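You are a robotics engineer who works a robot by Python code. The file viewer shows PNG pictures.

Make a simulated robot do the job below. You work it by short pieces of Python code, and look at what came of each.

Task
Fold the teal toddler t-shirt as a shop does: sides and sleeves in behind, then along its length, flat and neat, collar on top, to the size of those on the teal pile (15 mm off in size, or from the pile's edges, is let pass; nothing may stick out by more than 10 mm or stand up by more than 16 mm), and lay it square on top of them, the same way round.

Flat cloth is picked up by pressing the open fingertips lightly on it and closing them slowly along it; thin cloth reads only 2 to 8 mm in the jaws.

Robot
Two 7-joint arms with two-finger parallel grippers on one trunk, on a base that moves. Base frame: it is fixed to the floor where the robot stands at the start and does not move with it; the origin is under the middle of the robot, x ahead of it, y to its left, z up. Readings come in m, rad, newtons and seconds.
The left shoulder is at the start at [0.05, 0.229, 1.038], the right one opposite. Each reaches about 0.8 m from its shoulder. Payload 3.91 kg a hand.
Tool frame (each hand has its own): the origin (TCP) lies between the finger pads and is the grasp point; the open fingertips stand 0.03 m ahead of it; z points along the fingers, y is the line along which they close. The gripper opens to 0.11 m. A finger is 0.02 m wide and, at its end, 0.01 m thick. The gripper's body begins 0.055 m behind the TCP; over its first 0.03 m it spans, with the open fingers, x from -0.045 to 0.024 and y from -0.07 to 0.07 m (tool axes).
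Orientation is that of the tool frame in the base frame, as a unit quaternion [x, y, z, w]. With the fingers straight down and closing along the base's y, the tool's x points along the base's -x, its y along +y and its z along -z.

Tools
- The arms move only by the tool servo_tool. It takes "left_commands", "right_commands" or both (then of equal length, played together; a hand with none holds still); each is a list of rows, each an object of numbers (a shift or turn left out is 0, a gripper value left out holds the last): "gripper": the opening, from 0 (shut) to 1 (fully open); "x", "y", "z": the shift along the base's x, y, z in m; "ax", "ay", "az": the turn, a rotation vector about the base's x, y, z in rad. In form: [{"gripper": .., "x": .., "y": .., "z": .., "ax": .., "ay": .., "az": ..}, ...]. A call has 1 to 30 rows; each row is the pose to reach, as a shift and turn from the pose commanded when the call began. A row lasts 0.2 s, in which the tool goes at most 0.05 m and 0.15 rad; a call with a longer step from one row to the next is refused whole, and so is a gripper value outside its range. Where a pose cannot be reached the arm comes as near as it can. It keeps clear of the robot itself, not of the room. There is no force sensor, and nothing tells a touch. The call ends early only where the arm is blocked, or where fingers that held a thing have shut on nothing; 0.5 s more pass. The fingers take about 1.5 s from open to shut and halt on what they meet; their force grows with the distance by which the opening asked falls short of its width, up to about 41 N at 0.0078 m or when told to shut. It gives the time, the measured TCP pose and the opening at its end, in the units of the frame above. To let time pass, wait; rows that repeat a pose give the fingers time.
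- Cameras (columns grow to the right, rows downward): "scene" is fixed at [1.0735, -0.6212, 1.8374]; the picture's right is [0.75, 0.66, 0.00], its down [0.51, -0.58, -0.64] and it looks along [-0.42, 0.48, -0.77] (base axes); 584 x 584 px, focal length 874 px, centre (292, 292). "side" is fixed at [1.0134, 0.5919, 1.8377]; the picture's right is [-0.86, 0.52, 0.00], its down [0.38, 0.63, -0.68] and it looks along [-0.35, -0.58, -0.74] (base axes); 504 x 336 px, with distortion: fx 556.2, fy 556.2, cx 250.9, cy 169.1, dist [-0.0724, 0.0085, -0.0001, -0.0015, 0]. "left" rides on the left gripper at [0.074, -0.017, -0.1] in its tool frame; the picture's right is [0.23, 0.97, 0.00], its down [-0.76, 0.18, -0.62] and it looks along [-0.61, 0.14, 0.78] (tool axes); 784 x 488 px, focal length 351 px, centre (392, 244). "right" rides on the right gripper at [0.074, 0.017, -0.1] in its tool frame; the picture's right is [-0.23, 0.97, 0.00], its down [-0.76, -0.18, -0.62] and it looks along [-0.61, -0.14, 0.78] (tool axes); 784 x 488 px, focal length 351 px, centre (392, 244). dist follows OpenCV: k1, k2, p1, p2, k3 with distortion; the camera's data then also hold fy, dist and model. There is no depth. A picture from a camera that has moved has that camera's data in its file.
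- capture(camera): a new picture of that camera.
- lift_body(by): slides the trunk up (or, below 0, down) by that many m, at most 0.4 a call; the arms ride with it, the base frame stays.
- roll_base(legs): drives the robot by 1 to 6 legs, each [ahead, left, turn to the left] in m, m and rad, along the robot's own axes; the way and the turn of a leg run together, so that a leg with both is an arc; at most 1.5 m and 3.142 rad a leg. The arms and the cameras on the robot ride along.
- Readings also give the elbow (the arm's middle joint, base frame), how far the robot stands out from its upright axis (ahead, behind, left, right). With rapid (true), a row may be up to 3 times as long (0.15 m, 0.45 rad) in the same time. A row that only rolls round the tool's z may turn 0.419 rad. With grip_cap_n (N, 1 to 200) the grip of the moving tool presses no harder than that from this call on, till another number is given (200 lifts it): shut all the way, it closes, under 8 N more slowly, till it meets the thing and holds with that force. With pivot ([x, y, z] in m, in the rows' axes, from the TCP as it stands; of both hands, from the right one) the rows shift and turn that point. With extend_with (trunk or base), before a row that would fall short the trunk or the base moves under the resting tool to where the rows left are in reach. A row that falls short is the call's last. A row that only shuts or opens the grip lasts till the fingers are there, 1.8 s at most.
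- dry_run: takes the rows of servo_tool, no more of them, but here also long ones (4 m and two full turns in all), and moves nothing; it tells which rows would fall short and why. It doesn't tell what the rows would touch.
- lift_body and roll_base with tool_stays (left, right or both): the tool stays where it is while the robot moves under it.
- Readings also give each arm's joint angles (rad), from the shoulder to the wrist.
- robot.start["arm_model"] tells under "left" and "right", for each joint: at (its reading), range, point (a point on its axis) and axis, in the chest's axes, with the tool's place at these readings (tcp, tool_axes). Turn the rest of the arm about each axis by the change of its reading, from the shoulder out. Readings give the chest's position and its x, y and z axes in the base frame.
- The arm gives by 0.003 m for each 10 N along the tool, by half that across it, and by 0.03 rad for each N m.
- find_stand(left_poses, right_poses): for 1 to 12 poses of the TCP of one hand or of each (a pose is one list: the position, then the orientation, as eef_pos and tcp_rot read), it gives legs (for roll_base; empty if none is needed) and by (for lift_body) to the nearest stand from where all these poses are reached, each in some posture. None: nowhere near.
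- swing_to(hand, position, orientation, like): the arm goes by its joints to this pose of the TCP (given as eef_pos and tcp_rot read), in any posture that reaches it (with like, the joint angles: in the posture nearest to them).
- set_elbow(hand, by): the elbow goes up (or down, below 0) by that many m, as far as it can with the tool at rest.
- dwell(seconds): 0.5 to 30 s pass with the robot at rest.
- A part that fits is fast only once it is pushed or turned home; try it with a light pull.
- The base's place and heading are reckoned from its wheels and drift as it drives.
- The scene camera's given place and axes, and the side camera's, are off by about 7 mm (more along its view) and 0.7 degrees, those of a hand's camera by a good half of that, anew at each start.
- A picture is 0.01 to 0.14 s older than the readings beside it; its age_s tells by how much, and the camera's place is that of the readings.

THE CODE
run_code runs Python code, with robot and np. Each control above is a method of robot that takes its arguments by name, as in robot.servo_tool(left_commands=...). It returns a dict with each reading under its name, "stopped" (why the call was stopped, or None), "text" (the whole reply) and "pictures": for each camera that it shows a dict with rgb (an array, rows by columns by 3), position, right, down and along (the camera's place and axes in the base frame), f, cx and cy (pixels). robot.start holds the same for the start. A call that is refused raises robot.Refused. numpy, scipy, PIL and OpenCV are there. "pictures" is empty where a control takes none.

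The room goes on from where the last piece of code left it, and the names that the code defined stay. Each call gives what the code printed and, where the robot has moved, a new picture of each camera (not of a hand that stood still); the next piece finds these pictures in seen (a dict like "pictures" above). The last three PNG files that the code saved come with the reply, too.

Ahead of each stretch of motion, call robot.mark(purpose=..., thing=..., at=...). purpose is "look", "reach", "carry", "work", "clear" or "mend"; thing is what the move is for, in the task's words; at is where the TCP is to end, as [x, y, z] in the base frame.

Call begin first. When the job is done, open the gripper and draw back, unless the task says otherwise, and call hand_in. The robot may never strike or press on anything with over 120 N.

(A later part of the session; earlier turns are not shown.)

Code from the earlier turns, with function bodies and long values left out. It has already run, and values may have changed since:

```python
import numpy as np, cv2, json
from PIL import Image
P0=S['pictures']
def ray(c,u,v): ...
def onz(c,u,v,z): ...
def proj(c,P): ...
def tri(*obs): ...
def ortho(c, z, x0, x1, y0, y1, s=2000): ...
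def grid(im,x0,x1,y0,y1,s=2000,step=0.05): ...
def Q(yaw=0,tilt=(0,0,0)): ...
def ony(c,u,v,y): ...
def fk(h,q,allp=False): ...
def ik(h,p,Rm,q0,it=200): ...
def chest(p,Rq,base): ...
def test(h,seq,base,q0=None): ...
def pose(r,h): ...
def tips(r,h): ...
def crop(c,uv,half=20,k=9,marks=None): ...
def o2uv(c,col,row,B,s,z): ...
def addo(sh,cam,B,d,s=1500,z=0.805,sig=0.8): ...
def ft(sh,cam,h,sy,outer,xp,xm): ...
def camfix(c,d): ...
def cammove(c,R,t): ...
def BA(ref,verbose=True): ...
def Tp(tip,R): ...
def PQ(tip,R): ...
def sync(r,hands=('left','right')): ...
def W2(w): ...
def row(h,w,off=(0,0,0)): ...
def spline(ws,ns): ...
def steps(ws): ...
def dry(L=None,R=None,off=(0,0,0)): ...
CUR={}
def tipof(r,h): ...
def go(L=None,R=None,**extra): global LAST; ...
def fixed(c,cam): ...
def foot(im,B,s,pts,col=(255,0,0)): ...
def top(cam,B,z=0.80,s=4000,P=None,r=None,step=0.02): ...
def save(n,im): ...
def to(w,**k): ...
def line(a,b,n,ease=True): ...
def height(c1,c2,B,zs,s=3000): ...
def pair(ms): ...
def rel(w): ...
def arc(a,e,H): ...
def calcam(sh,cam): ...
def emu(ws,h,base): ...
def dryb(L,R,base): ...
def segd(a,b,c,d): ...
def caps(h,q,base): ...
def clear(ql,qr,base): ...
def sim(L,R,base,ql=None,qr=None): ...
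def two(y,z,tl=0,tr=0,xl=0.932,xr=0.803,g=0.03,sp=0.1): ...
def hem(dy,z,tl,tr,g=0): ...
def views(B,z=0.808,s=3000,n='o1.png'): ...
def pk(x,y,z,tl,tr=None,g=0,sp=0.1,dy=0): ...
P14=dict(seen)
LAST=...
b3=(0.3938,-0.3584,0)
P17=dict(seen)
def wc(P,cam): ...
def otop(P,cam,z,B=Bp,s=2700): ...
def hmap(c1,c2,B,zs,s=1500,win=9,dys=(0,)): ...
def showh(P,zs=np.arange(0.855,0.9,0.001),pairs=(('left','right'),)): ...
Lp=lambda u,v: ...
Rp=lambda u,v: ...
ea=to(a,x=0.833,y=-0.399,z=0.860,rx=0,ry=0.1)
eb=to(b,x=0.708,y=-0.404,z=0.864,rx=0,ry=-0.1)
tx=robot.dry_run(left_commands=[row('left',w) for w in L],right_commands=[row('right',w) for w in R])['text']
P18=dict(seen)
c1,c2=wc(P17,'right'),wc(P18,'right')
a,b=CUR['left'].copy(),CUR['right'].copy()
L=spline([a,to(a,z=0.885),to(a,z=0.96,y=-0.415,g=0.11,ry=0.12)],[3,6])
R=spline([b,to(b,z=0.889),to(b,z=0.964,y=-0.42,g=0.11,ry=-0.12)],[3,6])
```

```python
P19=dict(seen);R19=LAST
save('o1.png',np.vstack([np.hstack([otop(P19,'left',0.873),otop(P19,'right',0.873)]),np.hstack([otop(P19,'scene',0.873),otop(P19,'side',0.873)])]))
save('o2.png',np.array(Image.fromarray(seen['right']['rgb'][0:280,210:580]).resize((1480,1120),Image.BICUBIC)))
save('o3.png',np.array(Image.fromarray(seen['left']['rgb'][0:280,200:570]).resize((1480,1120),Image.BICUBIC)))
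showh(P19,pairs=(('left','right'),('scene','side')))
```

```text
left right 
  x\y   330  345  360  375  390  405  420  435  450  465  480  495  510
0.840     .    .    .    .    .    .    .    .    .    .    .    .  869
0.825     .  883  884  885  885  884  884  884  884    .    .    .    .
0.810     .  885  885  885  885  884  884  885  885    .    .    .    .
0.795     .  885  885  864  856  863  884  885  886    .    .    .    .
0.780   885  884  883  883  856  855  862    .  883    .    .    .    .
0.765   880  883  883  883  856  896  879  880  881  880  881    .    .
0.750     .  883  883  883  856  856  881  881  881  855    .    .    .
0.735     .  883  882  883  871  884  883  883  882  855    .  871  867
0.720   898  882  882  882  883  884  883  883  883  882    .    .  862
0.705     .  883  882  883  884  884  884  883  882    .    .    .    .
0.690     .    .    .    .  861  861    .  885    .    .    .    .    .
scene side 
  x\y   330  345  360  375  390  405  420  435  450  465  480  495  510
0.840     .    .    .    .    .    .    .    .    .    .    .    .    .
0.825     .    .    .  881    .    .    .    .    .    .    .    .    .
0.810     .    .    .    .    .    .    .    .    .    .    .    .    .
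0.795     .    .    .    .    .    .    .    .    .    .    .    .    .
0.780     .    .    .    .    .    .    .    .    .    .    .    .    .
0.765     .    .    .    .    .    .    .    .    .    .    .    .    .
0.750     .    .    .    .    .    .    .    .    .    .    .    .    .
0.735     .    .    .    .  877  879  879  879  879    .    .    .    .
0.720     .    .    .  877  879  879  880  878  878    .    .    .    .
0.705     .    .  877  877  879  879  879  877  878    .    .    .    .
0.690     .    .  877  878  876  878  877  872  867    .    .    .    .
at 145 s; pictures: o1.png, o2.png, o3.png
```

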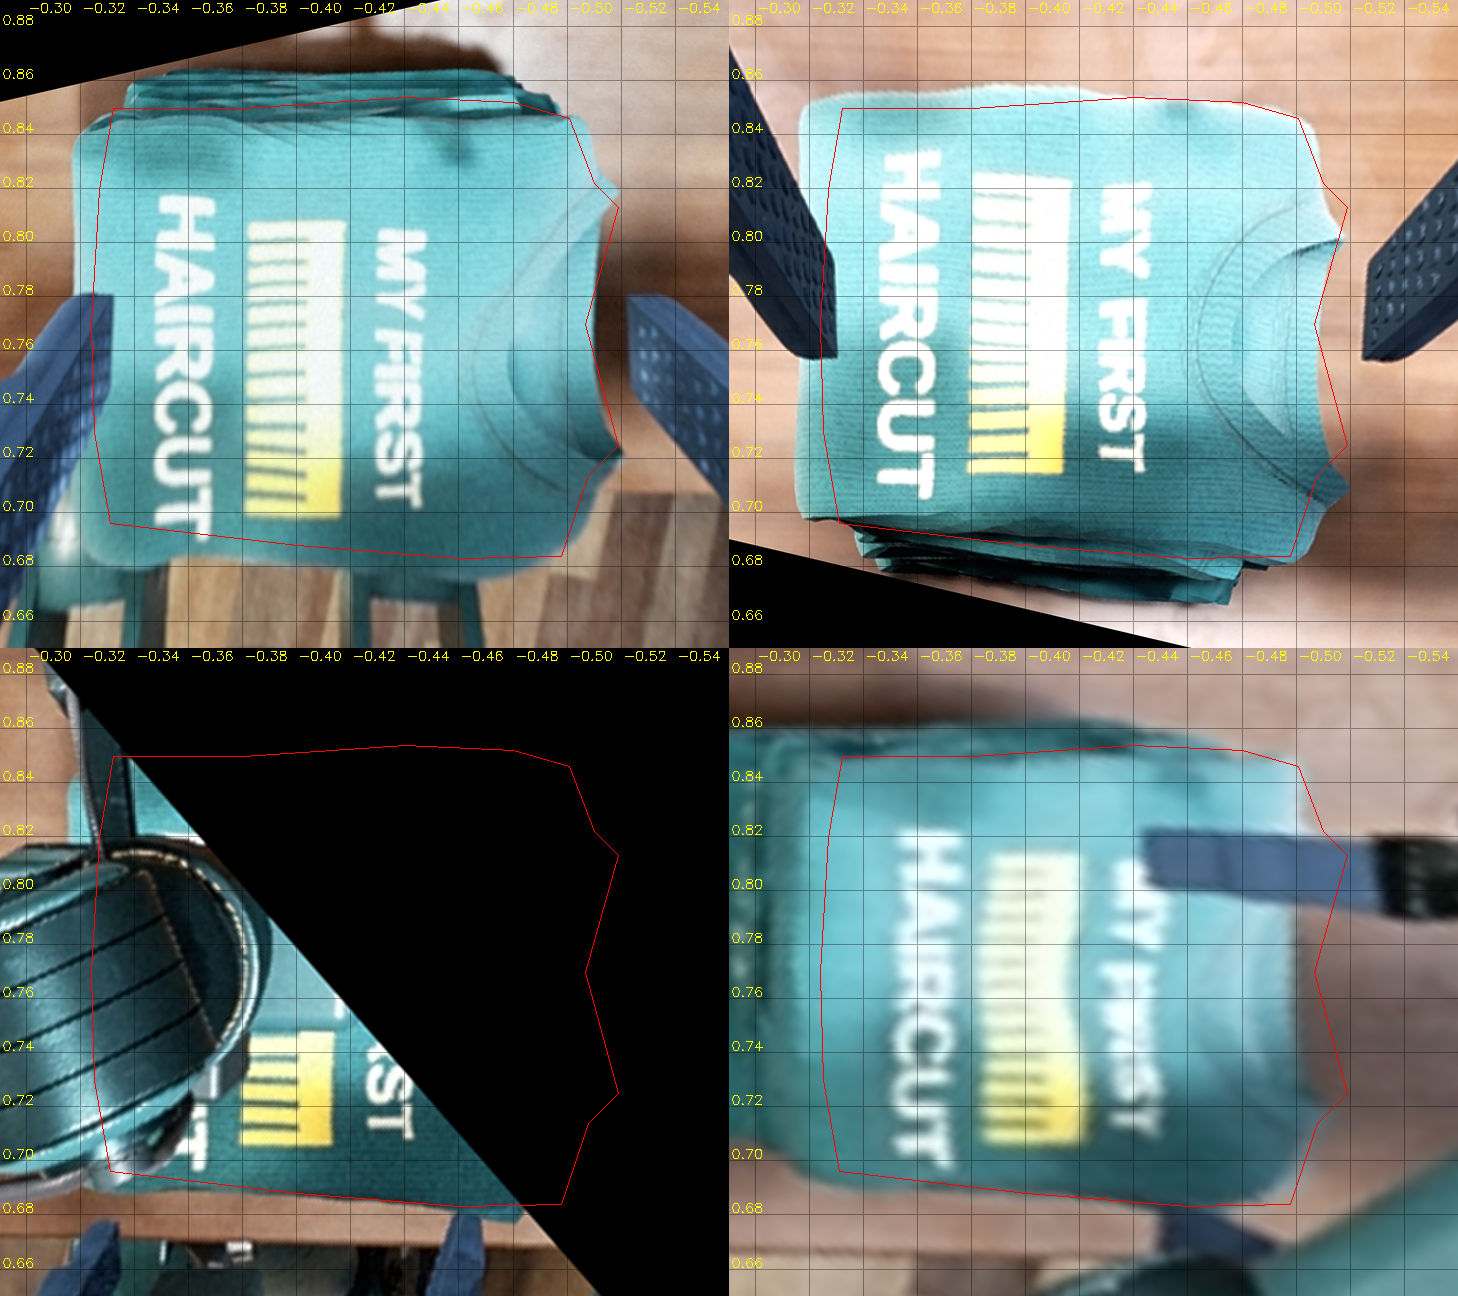

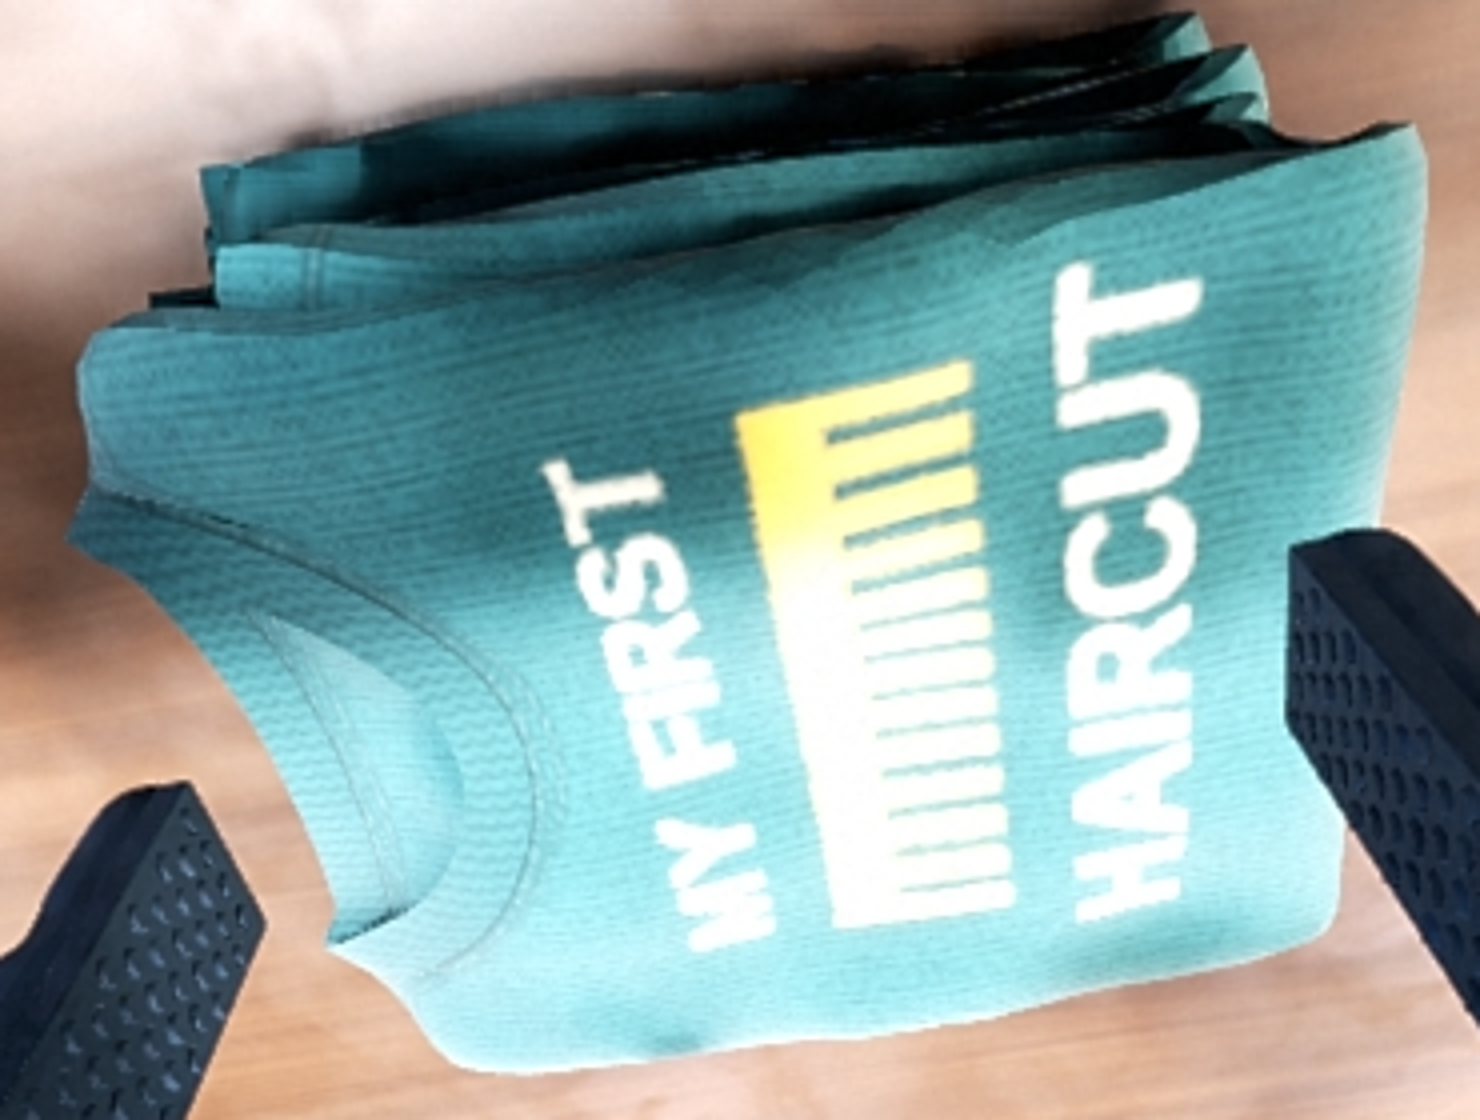

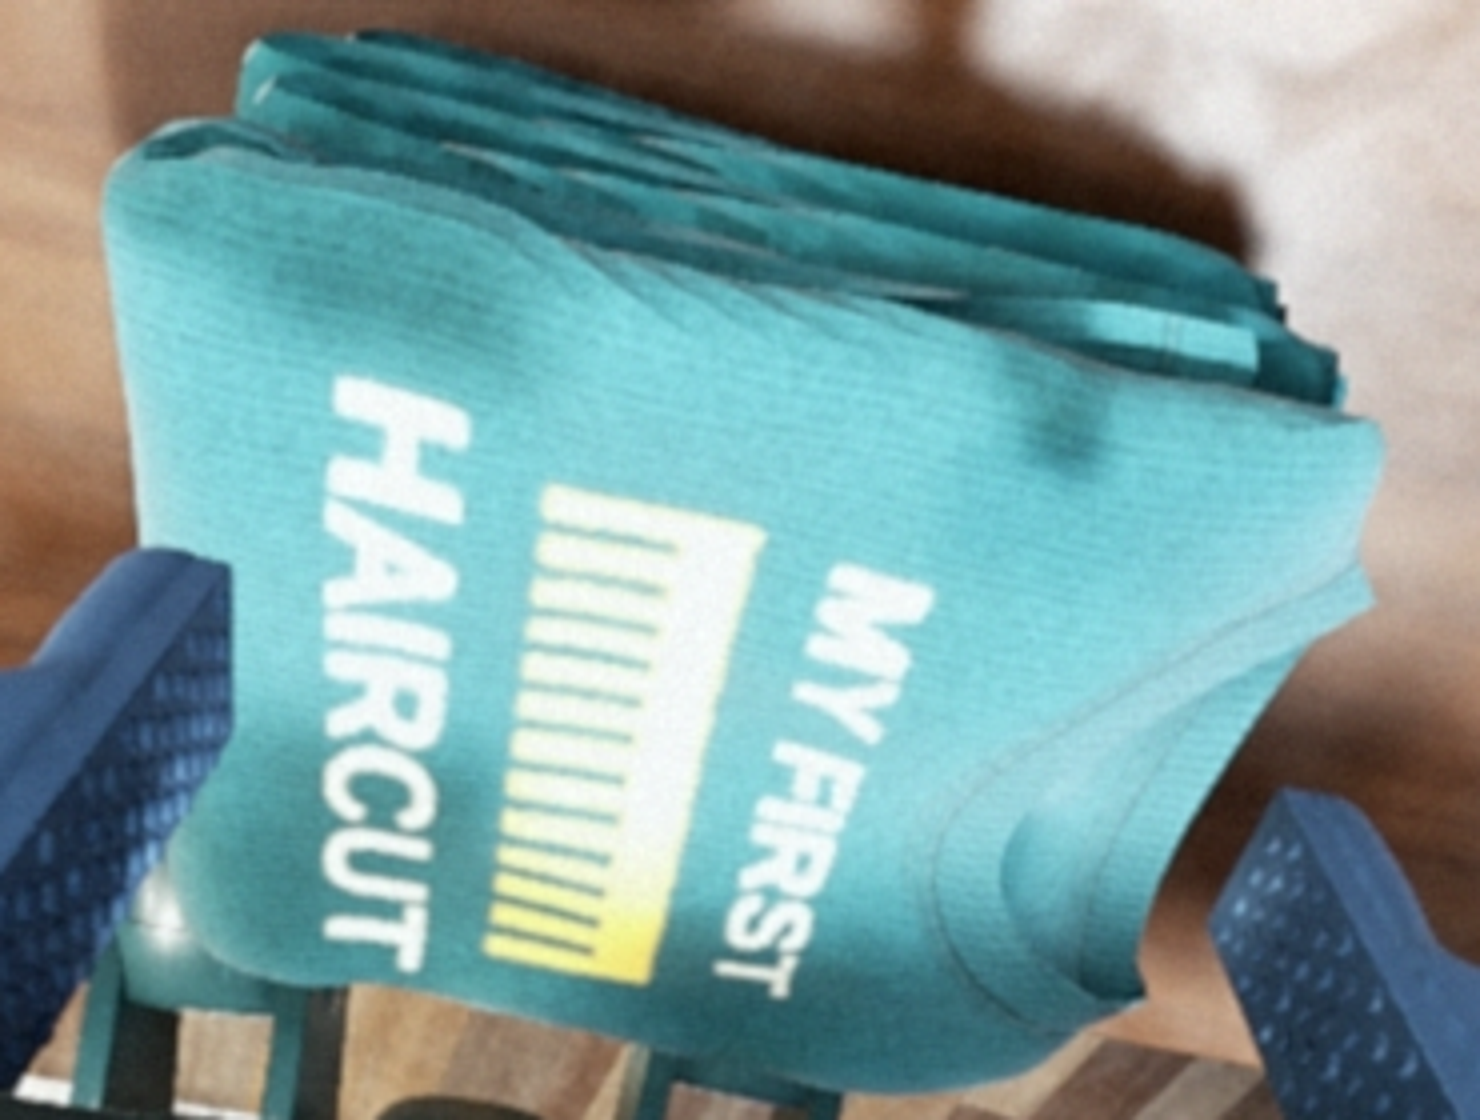

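```python
def at(h,x,yo,zi,g,t,gc=None):
    # yo: inner face of the +y finger; zi: tip height of the -y finger
    w=CUR[h].copy(); w[0]=x; w[1]=yo-g/2*np.cos(t); w[2]=zi+g/2*np.sin(t); w[4]=t; w[5]=0.1 if h=='left' else -0.1; w[6]=g if gc is None else gc; return w
a,b=CUR['left'].copy(),CUR['right'].copy()
ea=at('left',0.836,-0.3135,0.897,0.031,-0.15);eb=at('right',0.712,-0.3185,0.9005,0.031,-0.15)
L=spline([a,to(ea,y=ea[1]-0.015,z=0.92,g=0.045),ea],[5,4]);R=spline([b,to(eb,y=eb[1]-0.015,z=0.924,g=0.045),eb],[5,4])
_=sim(L[2::3],R[2::3],b3)
tx=robot.dry_run(left_commands=[row('left',w) for w in L],right_commands=[row('right',w) for w in R])['text'];print(tx)
if 'every row' in tx:
    robot.mark(purpose="mend",thing="teal toddler t-shirt",at=[0.839,-0.324,0.894])
    r=go(L,R)
    PH={k:robot.capture(camera=k)['pictures'][k] for k in['left','right']}
    save('o1.png',np.hstack([top('left',(0.77,0.89,-0.42,-0.28),z=0.868,s=5000,P=PH),top('right',(0.66,0.78,-0.42,-0.28),z=0.871,s=5000,P=PH)]))
```

```text
[ 0.835 -0.363  0.935] err 0.000 0.000 (np.float64(0.042), 'wrist', 'wrist') [ 1.99  0.26 -1.78  1.48 -1.01  1.45  1.15] [ 2.11  0.23 -1.65  1.99 -1.16  1.54 -1.44]
[ 0.836 -0.338  0.913] err 0.000 0.000 (np.float64(0.04), 'wrist', 'wrist') [ 1.96  0.36 -1.8   1.57 -1.05  1.39  1.13] [ 2.08  0.12 -1.69  1.92 -1.18  1.52 -1.41]
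[ 0.836 -0.329  0.895] err 0.000 0.000 (np.float64(0.04), 'wrist', 'wrist') [ 1.94  0.39 -1.83  1.61 -1.08  1.36  1.13] [ 2.05  0.08 -1.72  1.91 -1.22  1.49 -1.39]
every row is in reach
left tip [ 0.8355 -0.3295  0.8945] err mm [-0.4 -0.7 -0.2] rot [ 0.002  0.002 -0.001] w 0.0326 q [1.929, 0.387, -1.819, 1.606, -1.086, 1.367, 1.127] elbow [0.7209, -0.0308, 1.1379]
right tip [ 0.712  -0.3349  0.8983] err mm [-0.  -0.9  0.1] rot [-0.004  0.     0.001] w 0.0316 q [2.049, 0.08, -1.723, 1.908, -1.216, 1.492, -1.388] elbow [0.7211, -0.593, 1.1799]
t 147.3 chest [0.3939, -0.3591, 1.0398]
at 147 s; pictures: scene, right, left, side, o1.png
```

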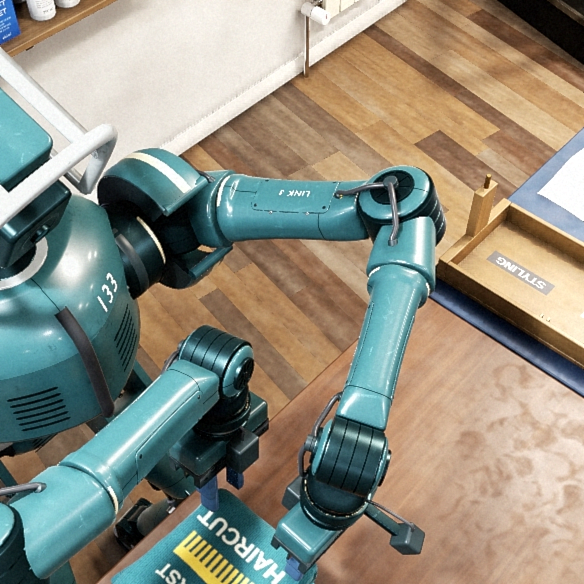

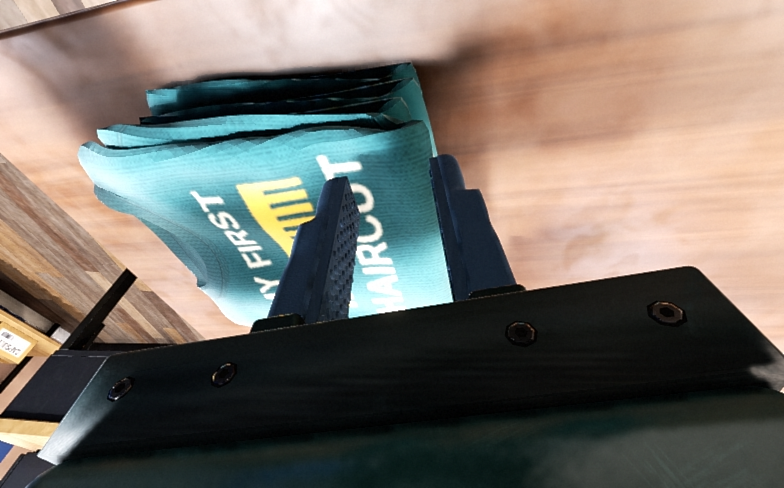

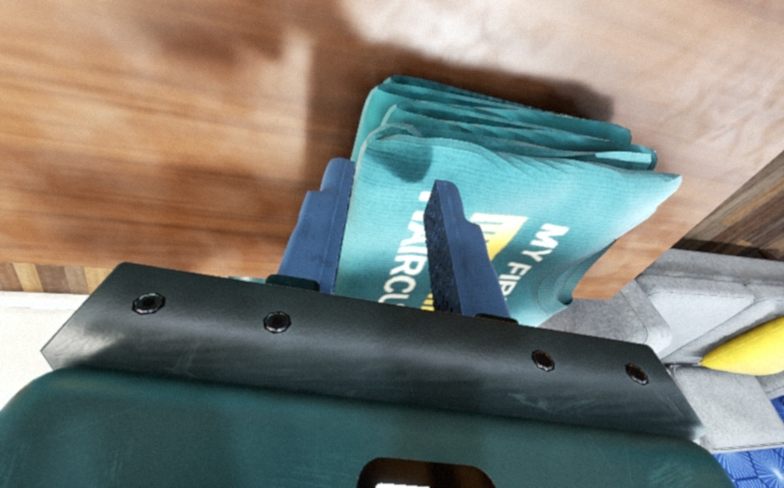

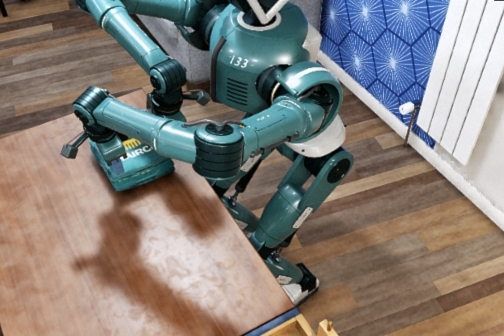

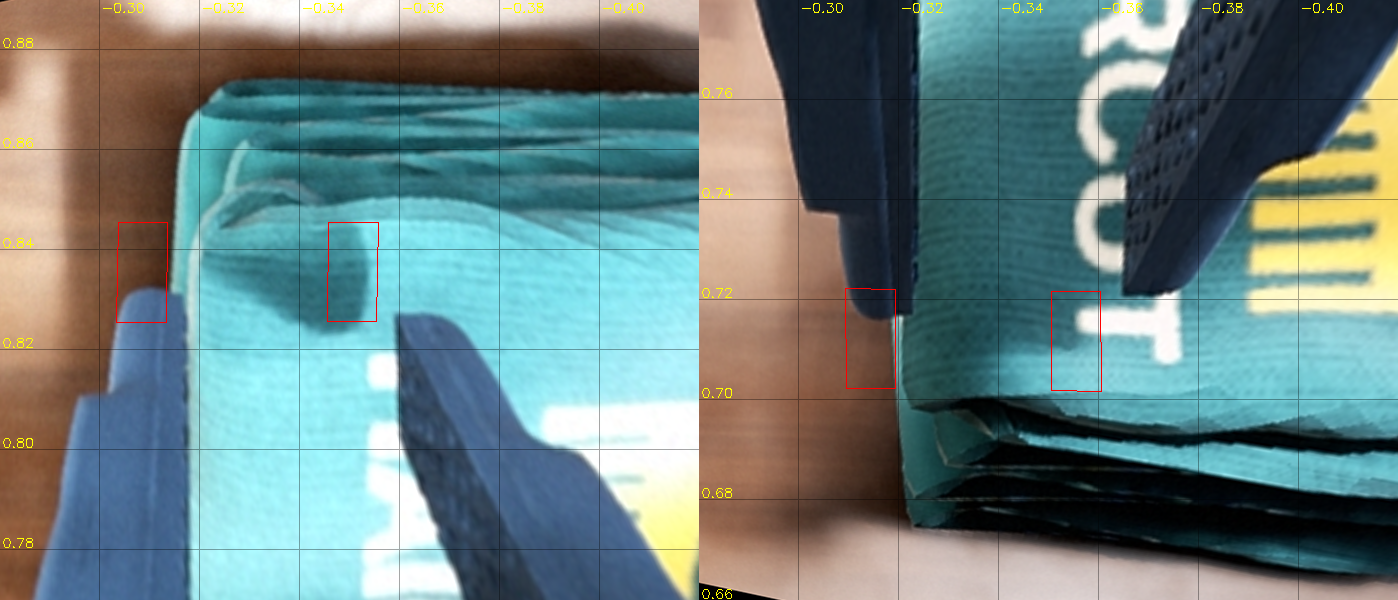

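```python
P20=dict(seen);R20=LAST
a,b=CUR['left'].copy(),CUR['right'].copy()
ea=at('left',0.8345,-0.3148,0.8662,0.032,-0.15);eb=at('right',0.713,-0.3172,0.8697,0.0316,-0.15)
ea[6]=a[6];eb[6]=b[6]
robot.mark(purpose="mend",thing="teal toddler t-shirt",at=[0.837,-0.314,0.895])
r=go(line(a,ea,5),line(b,eb,5))
PA={k:robot.capture(camera=k)['pictures'][k] for k in['left','right']}
gs=np.linspace(0.031,0.010,8)[1:]
L=[at('left',0.8345,-0.3148-0.002*(i+1)/7,0.8662,g,-0.15) for i,g in enumerate(gs)];R=[at('right',0.713,-0.3172-0.002*(i+1)/7,0.8697,g,-0.15) for i,g in enumerate(gs)]
r=go(L,R)
PB={k:robot.capture(camera=k)['pictures'][k] for k in['left','right']}
Bl_=(0.79,0.88,-0.55,-0.29);Br_=(0.66,0.75,-0.55,-0.29)
save('o1.png',np.vstack([np.hstack([otop(P,'left',0.866,Bl_),otop(P,'right',0.866,Br_)]) for P in(P20,PA,PB)]))
```

```text
left tip [ 0.8346 -0.3314  0.8639] err mm [ 0.2 -0.9  0.1] rot [ 0.002  0.002 -0.001] w 0.0326 q [1.88, 0.382, -1.847, 1.627, -1.133, 1.309, 1.14] elbow [0.7261, -0.0319, 1.124]
right tip [ 0.7125 -0.3339  0.8681] err mm [-0.5 -1.3  0.7] rot [ 0.005 -0.002  0.001] w 0.0316 q [2.0, 0.068, -1.773, 1.932, -1.286, 1.438, -1.356] elbow [0.7281, -0.5891, 1.1651]
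t 149.1 chest [0.3939, -0.3591, 1.0398]
left tip [ 0.8341 -0.3229  0.866 ] err mm [-0.3 -1.   0.5] rot [-0.004  0.002 -0.001] w 0.0104 q [1.885, 0.414, -1.845, 1.646, -1.133, 1.311, 1.129] elbow [0.7229, -0.0229, 1.124]
right tip [ 0.7132 -0.3252  0.8695] err mm [ 0.2 -1.   0.5] rot [-0.002 -0.002  0.001] w 0.01 q [1.998, 0.035, -1.768, 1.895, -1.278, 1.45, -1.36] elbow [0.7279, -0.579, 1.165]
t 150.9 chest [0.3939, -0.3592, 1.0398]
at 151 s; pictures: scene, right, left, side, o1.png
```

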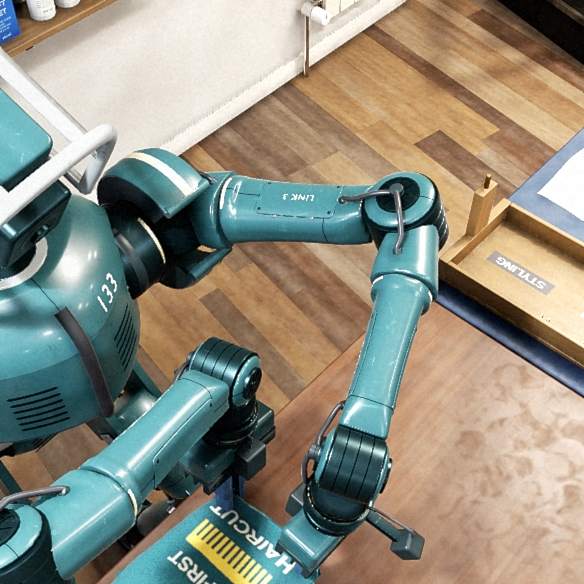

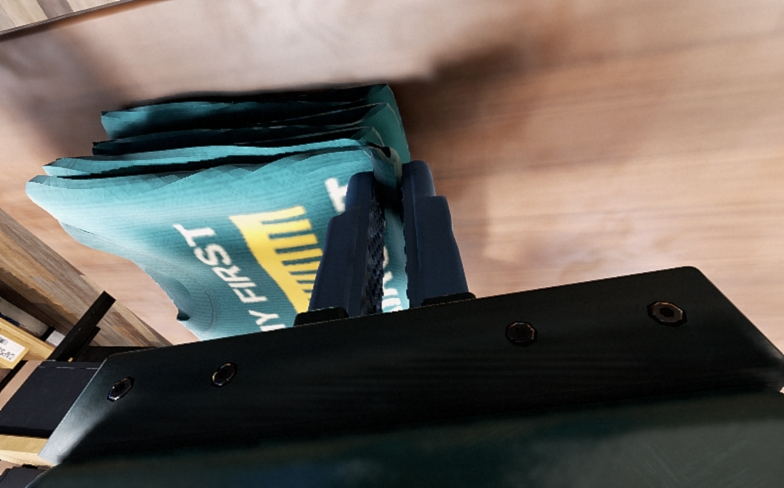

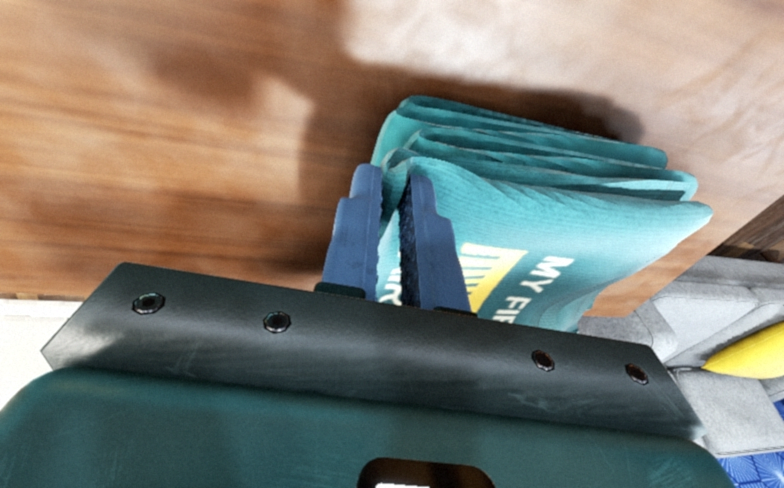

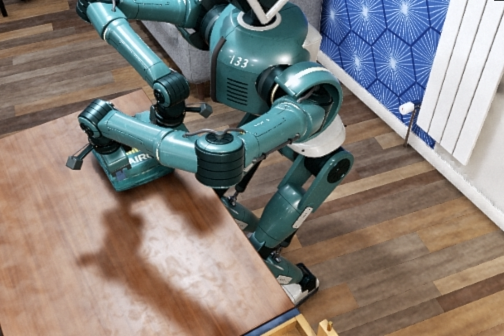

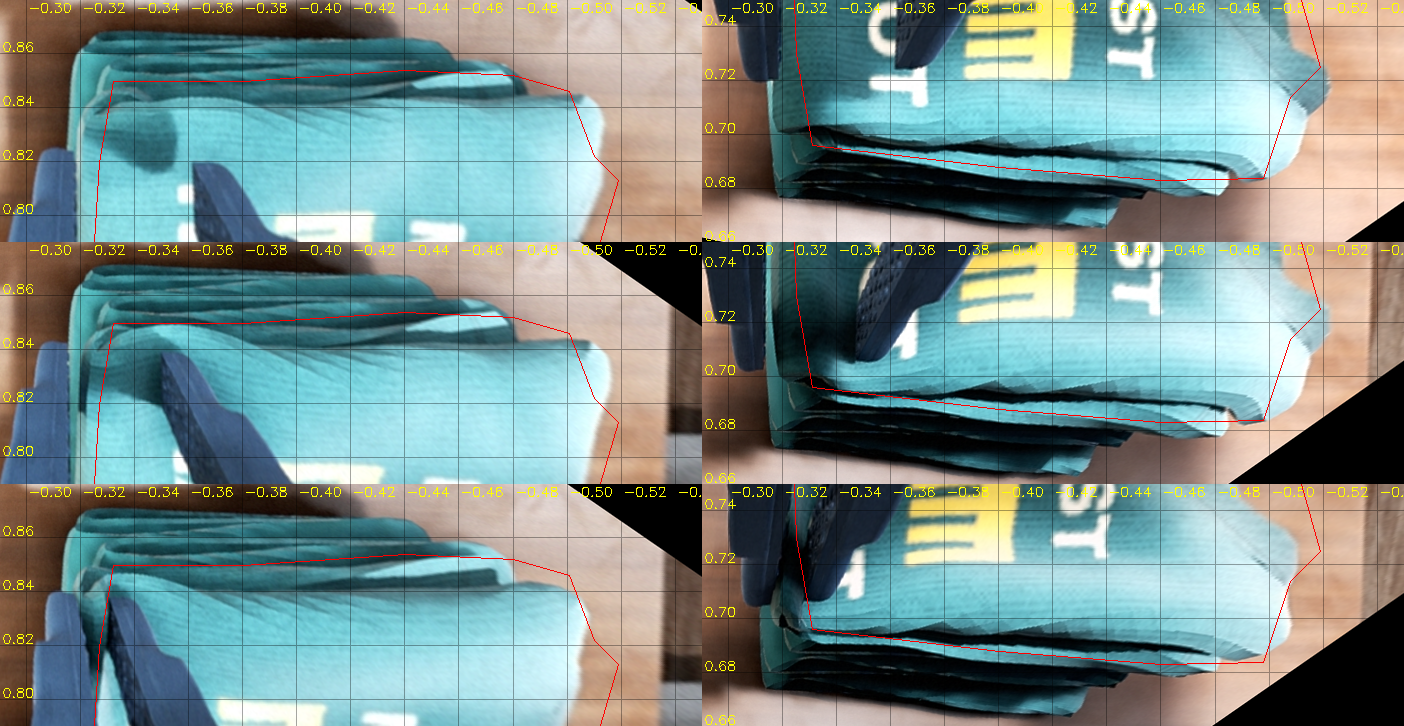

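```python
L=[at('left',0.8345,-0.3168,0.8662,0.0055,-0.15,gc=0)]*2;R=[at('right',0.713,-0.3192,0.8697,0.0055,-0.15,gc=0)]*2
robot.mark(purpose="mend",thing="teal toddler t-shirt",at=[0.837,-0.314,0.895])
r=go(L,R)
PC={k:robot.capture(camera=k)['pictures'][k] for k in['left','right','scene','side']}
save('o1.png',np.vstack([np.hstack([otop(P,'left',0.866,Bl_),otop(P,'right',0.866,Br_)]) for P in(P20,PC)]))
save('o2.png',np.hstack([otop(PC,'scene',0.879),otop(PC,'side',0.879)]))
a=np.array(Image.fromarray(PC['right']['rgb'][100:300,290:450]).resize((720,900),Image.BICUBIC))
b=np.array(Image.fromarray(PC['left']['rgb'][100:300,330:490]).resize((720,900),Image.BICUBIC))
save('o3.png',np.hstack([a,b]))
```

```text
left tip [ 0.8341 -0.3206  0.8668] err mm [-0.6 -1.1  1. ] rot [-0.    -0.006 -0.001] w 0.0061 q [1.888, 0.419, -1.847, 1.653, -1.138, 1.311, 1.133] elbow [0.7217, -0.0212, 1.1261]
right tip [ 0.7129 -0.3221  0.8697] err mm [-0.1 -0.2  0.4] rot [-0.002 -0.002  0.001] w 0.0061 q [1.997, 0.028, -1.765, 1.887, -1.276, 1.45, -1.36] elbow [0.7281, -0.5771, 1.1642]
t 151.9 chest [0.3938, -0.3591, 1.0398]
at 153 s; pictures: scene, right, left, side, o1.png, o2.png, o3.png
```

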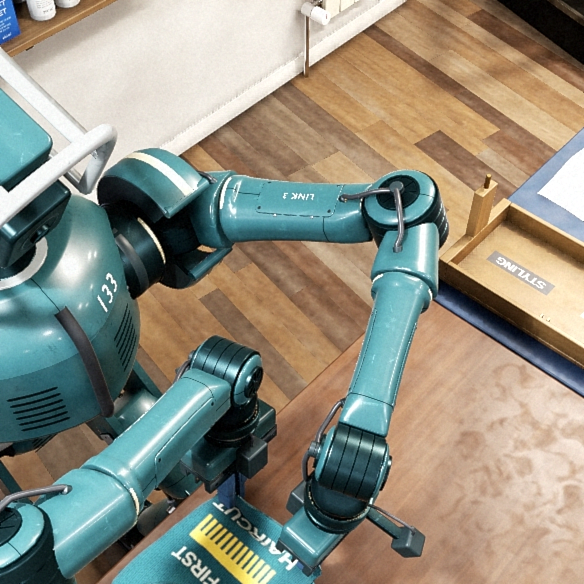

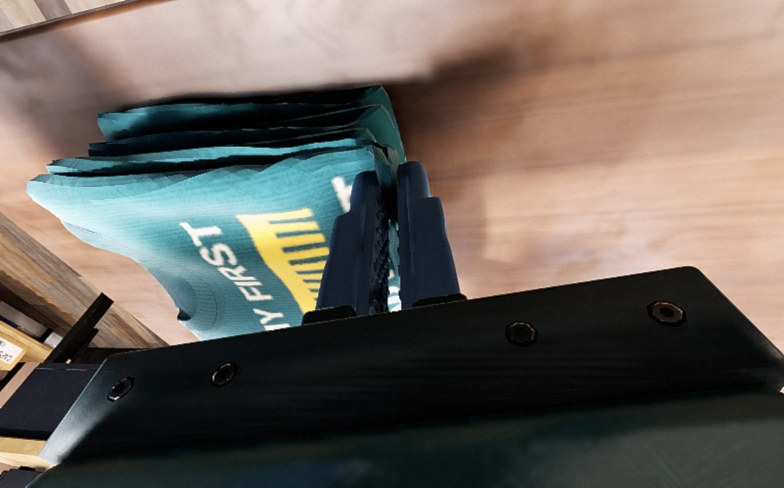

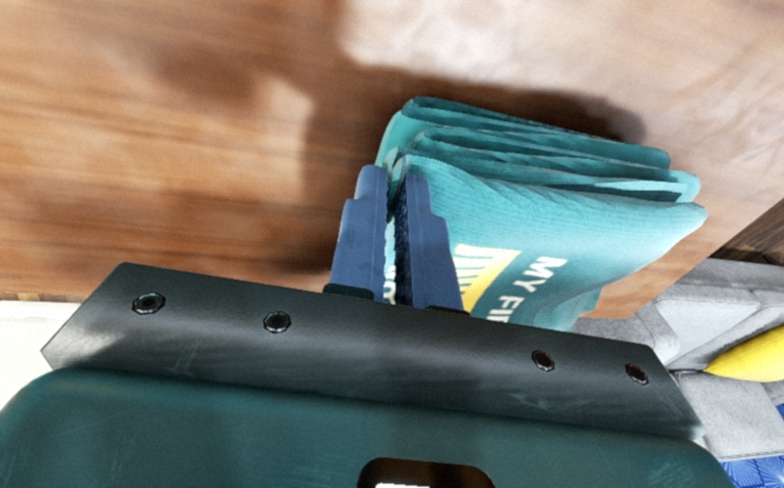

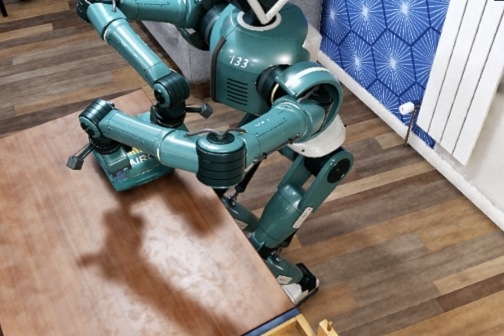

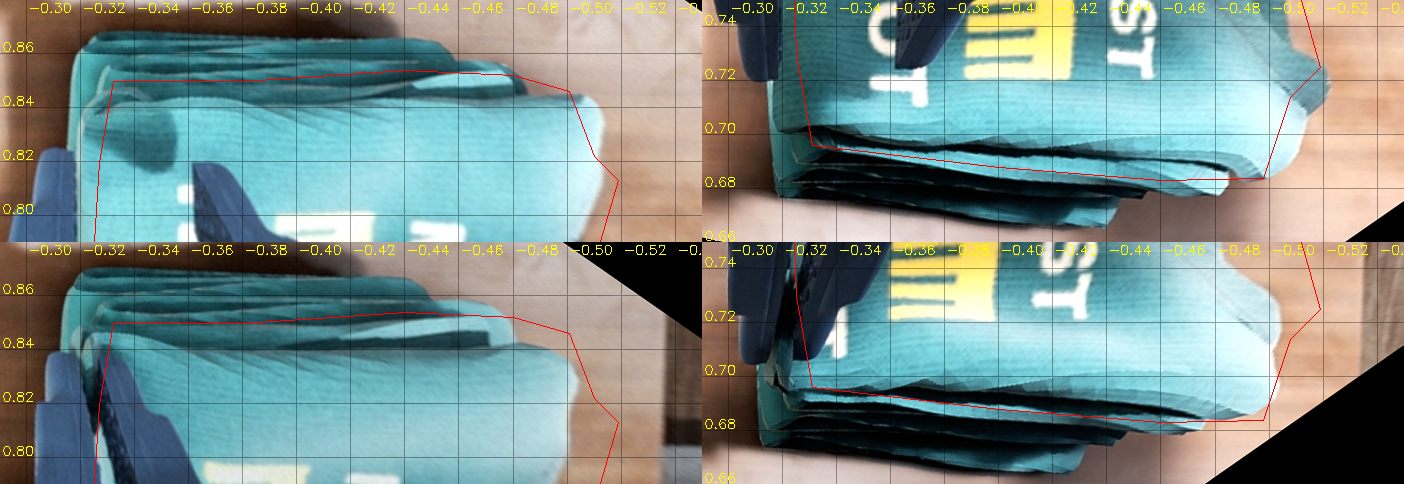

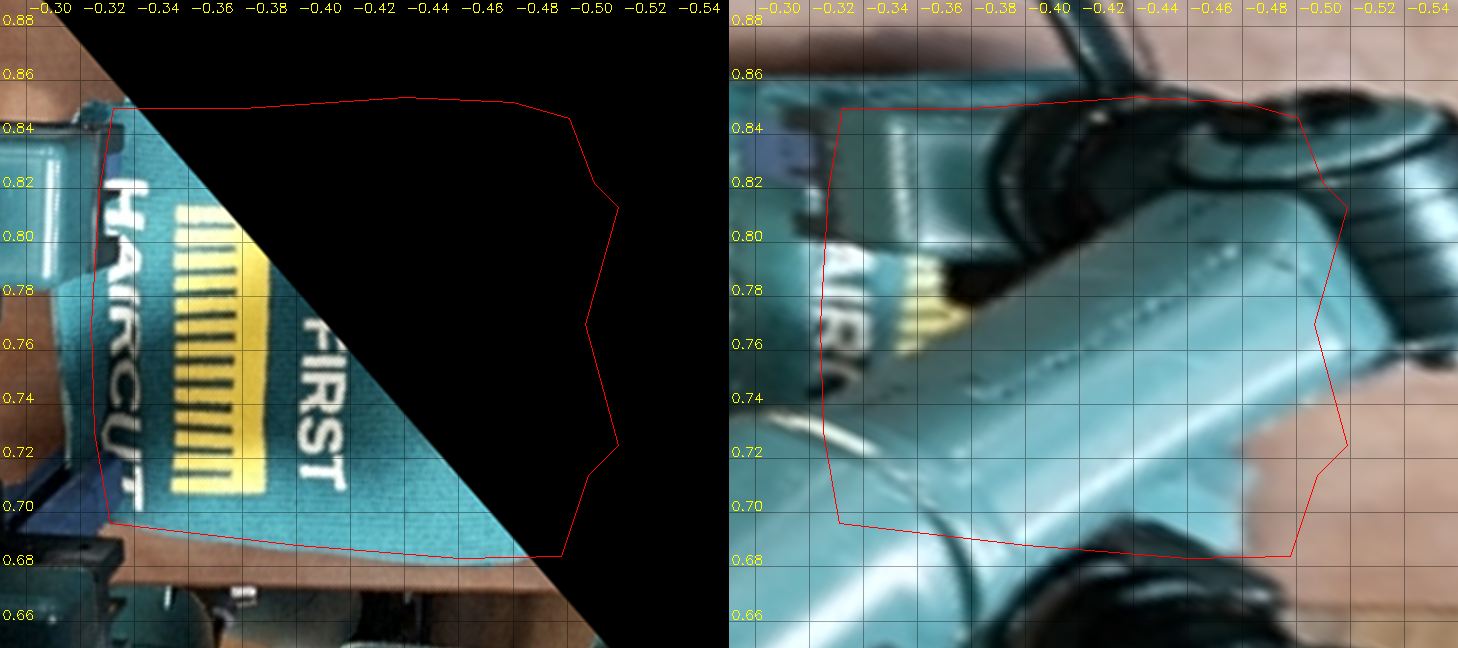

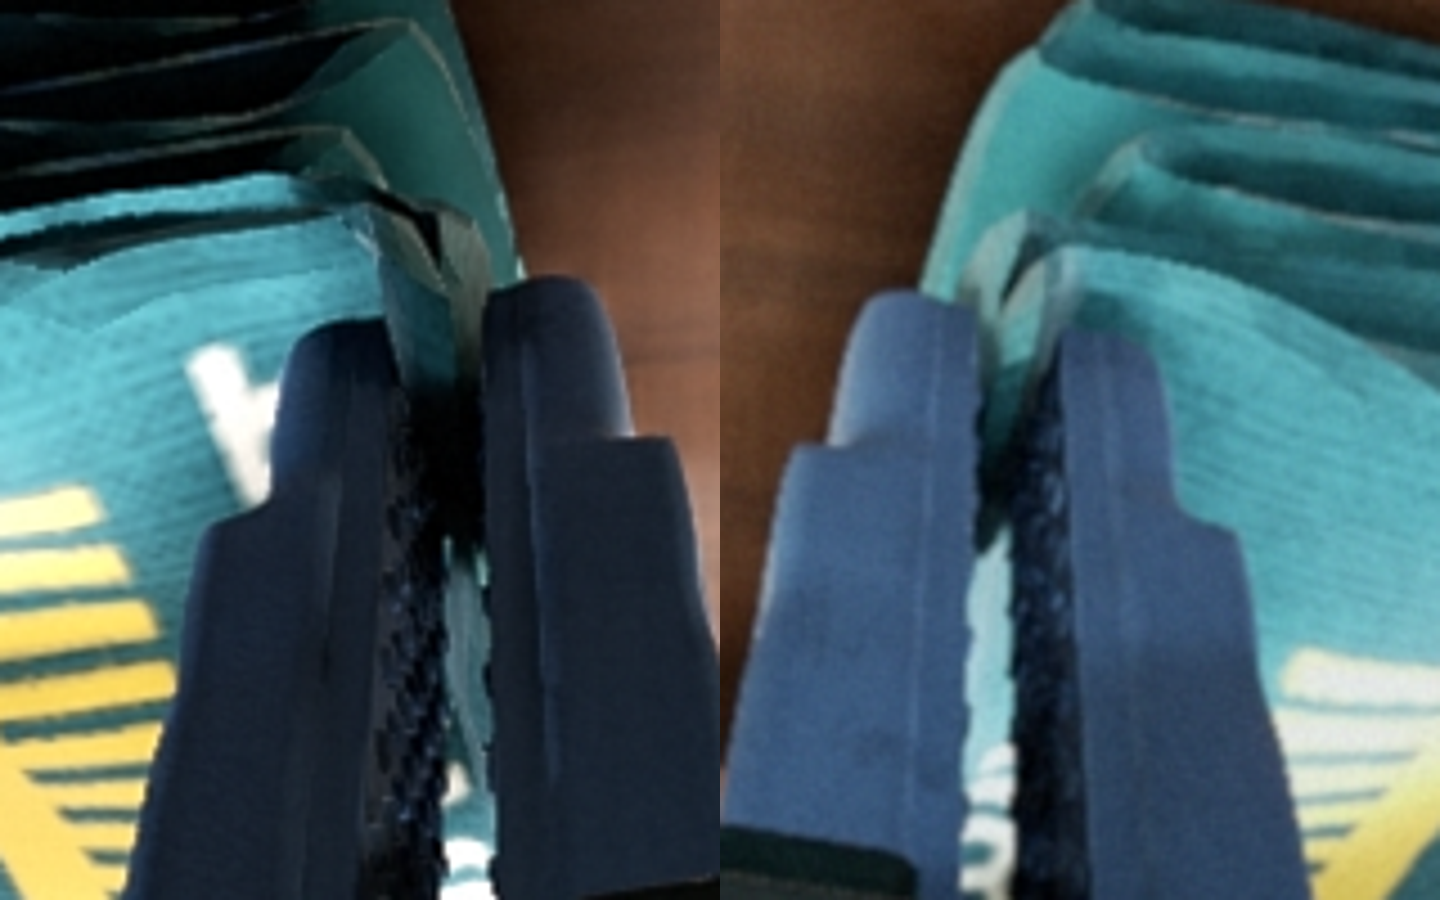

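```python
a,b=CUR['left'].copy(),CUR['right'].copy()
ea=to(a,x=0.835,y=-0.3415,z=0.8705,rx=-0.9);eb=to(b,x=0.7135,y=-0.3435,z=0.8735,rx=-0.8)
L=spline([a,to(ea,y=-0.325,z=0.8700,rx=-0.62),ea],[5,6]);R=spline([b,to(eb,y=-0.327,z=0.8732,rx=-0.56),eb],[5,6])
_=sim(L[1::3],R[1::3],b3)
tx=robot.dry_run(left_commands=[row('left',w) for w in L],right_commands=[row('right',w) for w in R])['text'];print(tx)
if 'every row' in tx:
    robot.mark(purpose="mend",thing="teal toddler t-shirt",at=[0.838,-0.318,0.889])
    r=go(L,R)
    PD={k:robot.capture(camera=k)['pictures'][k] for k in['left','right','scene','side']}
    save('o1.png',np.hstack([otop(PD,'scene',0.877),otop(PD,'side',0.877)]))
```

```text
[ 0.835 -0.321  0.868] err 0.000 0.000 (np.float64(0.038), 'wrist', 'wrist') [ 1.82  0.56 -1.79  1.72 -1.11  1.18  1.05] [ 2.02 -0.11 -1.8   1.75 -1.2   1.59 -1.39]
[ 0.835 -0.325  0.87 ] err 0.000 0.000 (np.float64(0.037), 'wrist', 'wrist') [ 1.7   0.7  -1.71  1.77 -1.04  1.02  0.92] [ 2.03 -0.25 -1.86  1.61 -1.13  1.75 -1.43]
[ 0.835 -0.332  0.87 ] err 0.000 0.000 (np.float64(0.038), 'wrist', 'wrist') [ 1.6   0.76 -1.65  1.79 -0.97  0.92  0.8 ] [ 2.02 -0.34 -1.91  1.53 -1.1   1.85 -1.46]
[ 0.835 -0.342  0.871] err 0.000 0.000 (np.float64(0.038), 'fore', 'wrist') [ 1.52  0.78 -1.61  1.79 -0.92  0.86  0.72] [ 2.01 -0.37 -1.95  1.5  -1.09  1.91 -1.47]
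every row is in reach
left tip [ 0.8349 -0.3419  0.8703] err mm [-0.1 -0.5 -0.1] rot [ 0.004 -0.004 -0.002] w 0.0048 q [1.518, 0.777, -1.611, 1.787, -0.923, 0.855, 0.712] elbow [0.6791, 0.073, 1.0279]
right tip [ 0.7141 -0.3442  0.8738] err mm [ 0.5 -0.8  0.3] rot [ 0.002 -0.002  0.002] w 0.0054 q [2.004, -0.367, -1.951, 1.506, -1.1, 1.908, -1.463] elbow [0.7038, -0.4588, 1.153]
t 157.9 chest [0.394, -0.3588, 1.0413]
at 158 s; pictures: scene, right, left, side, o1.png
```

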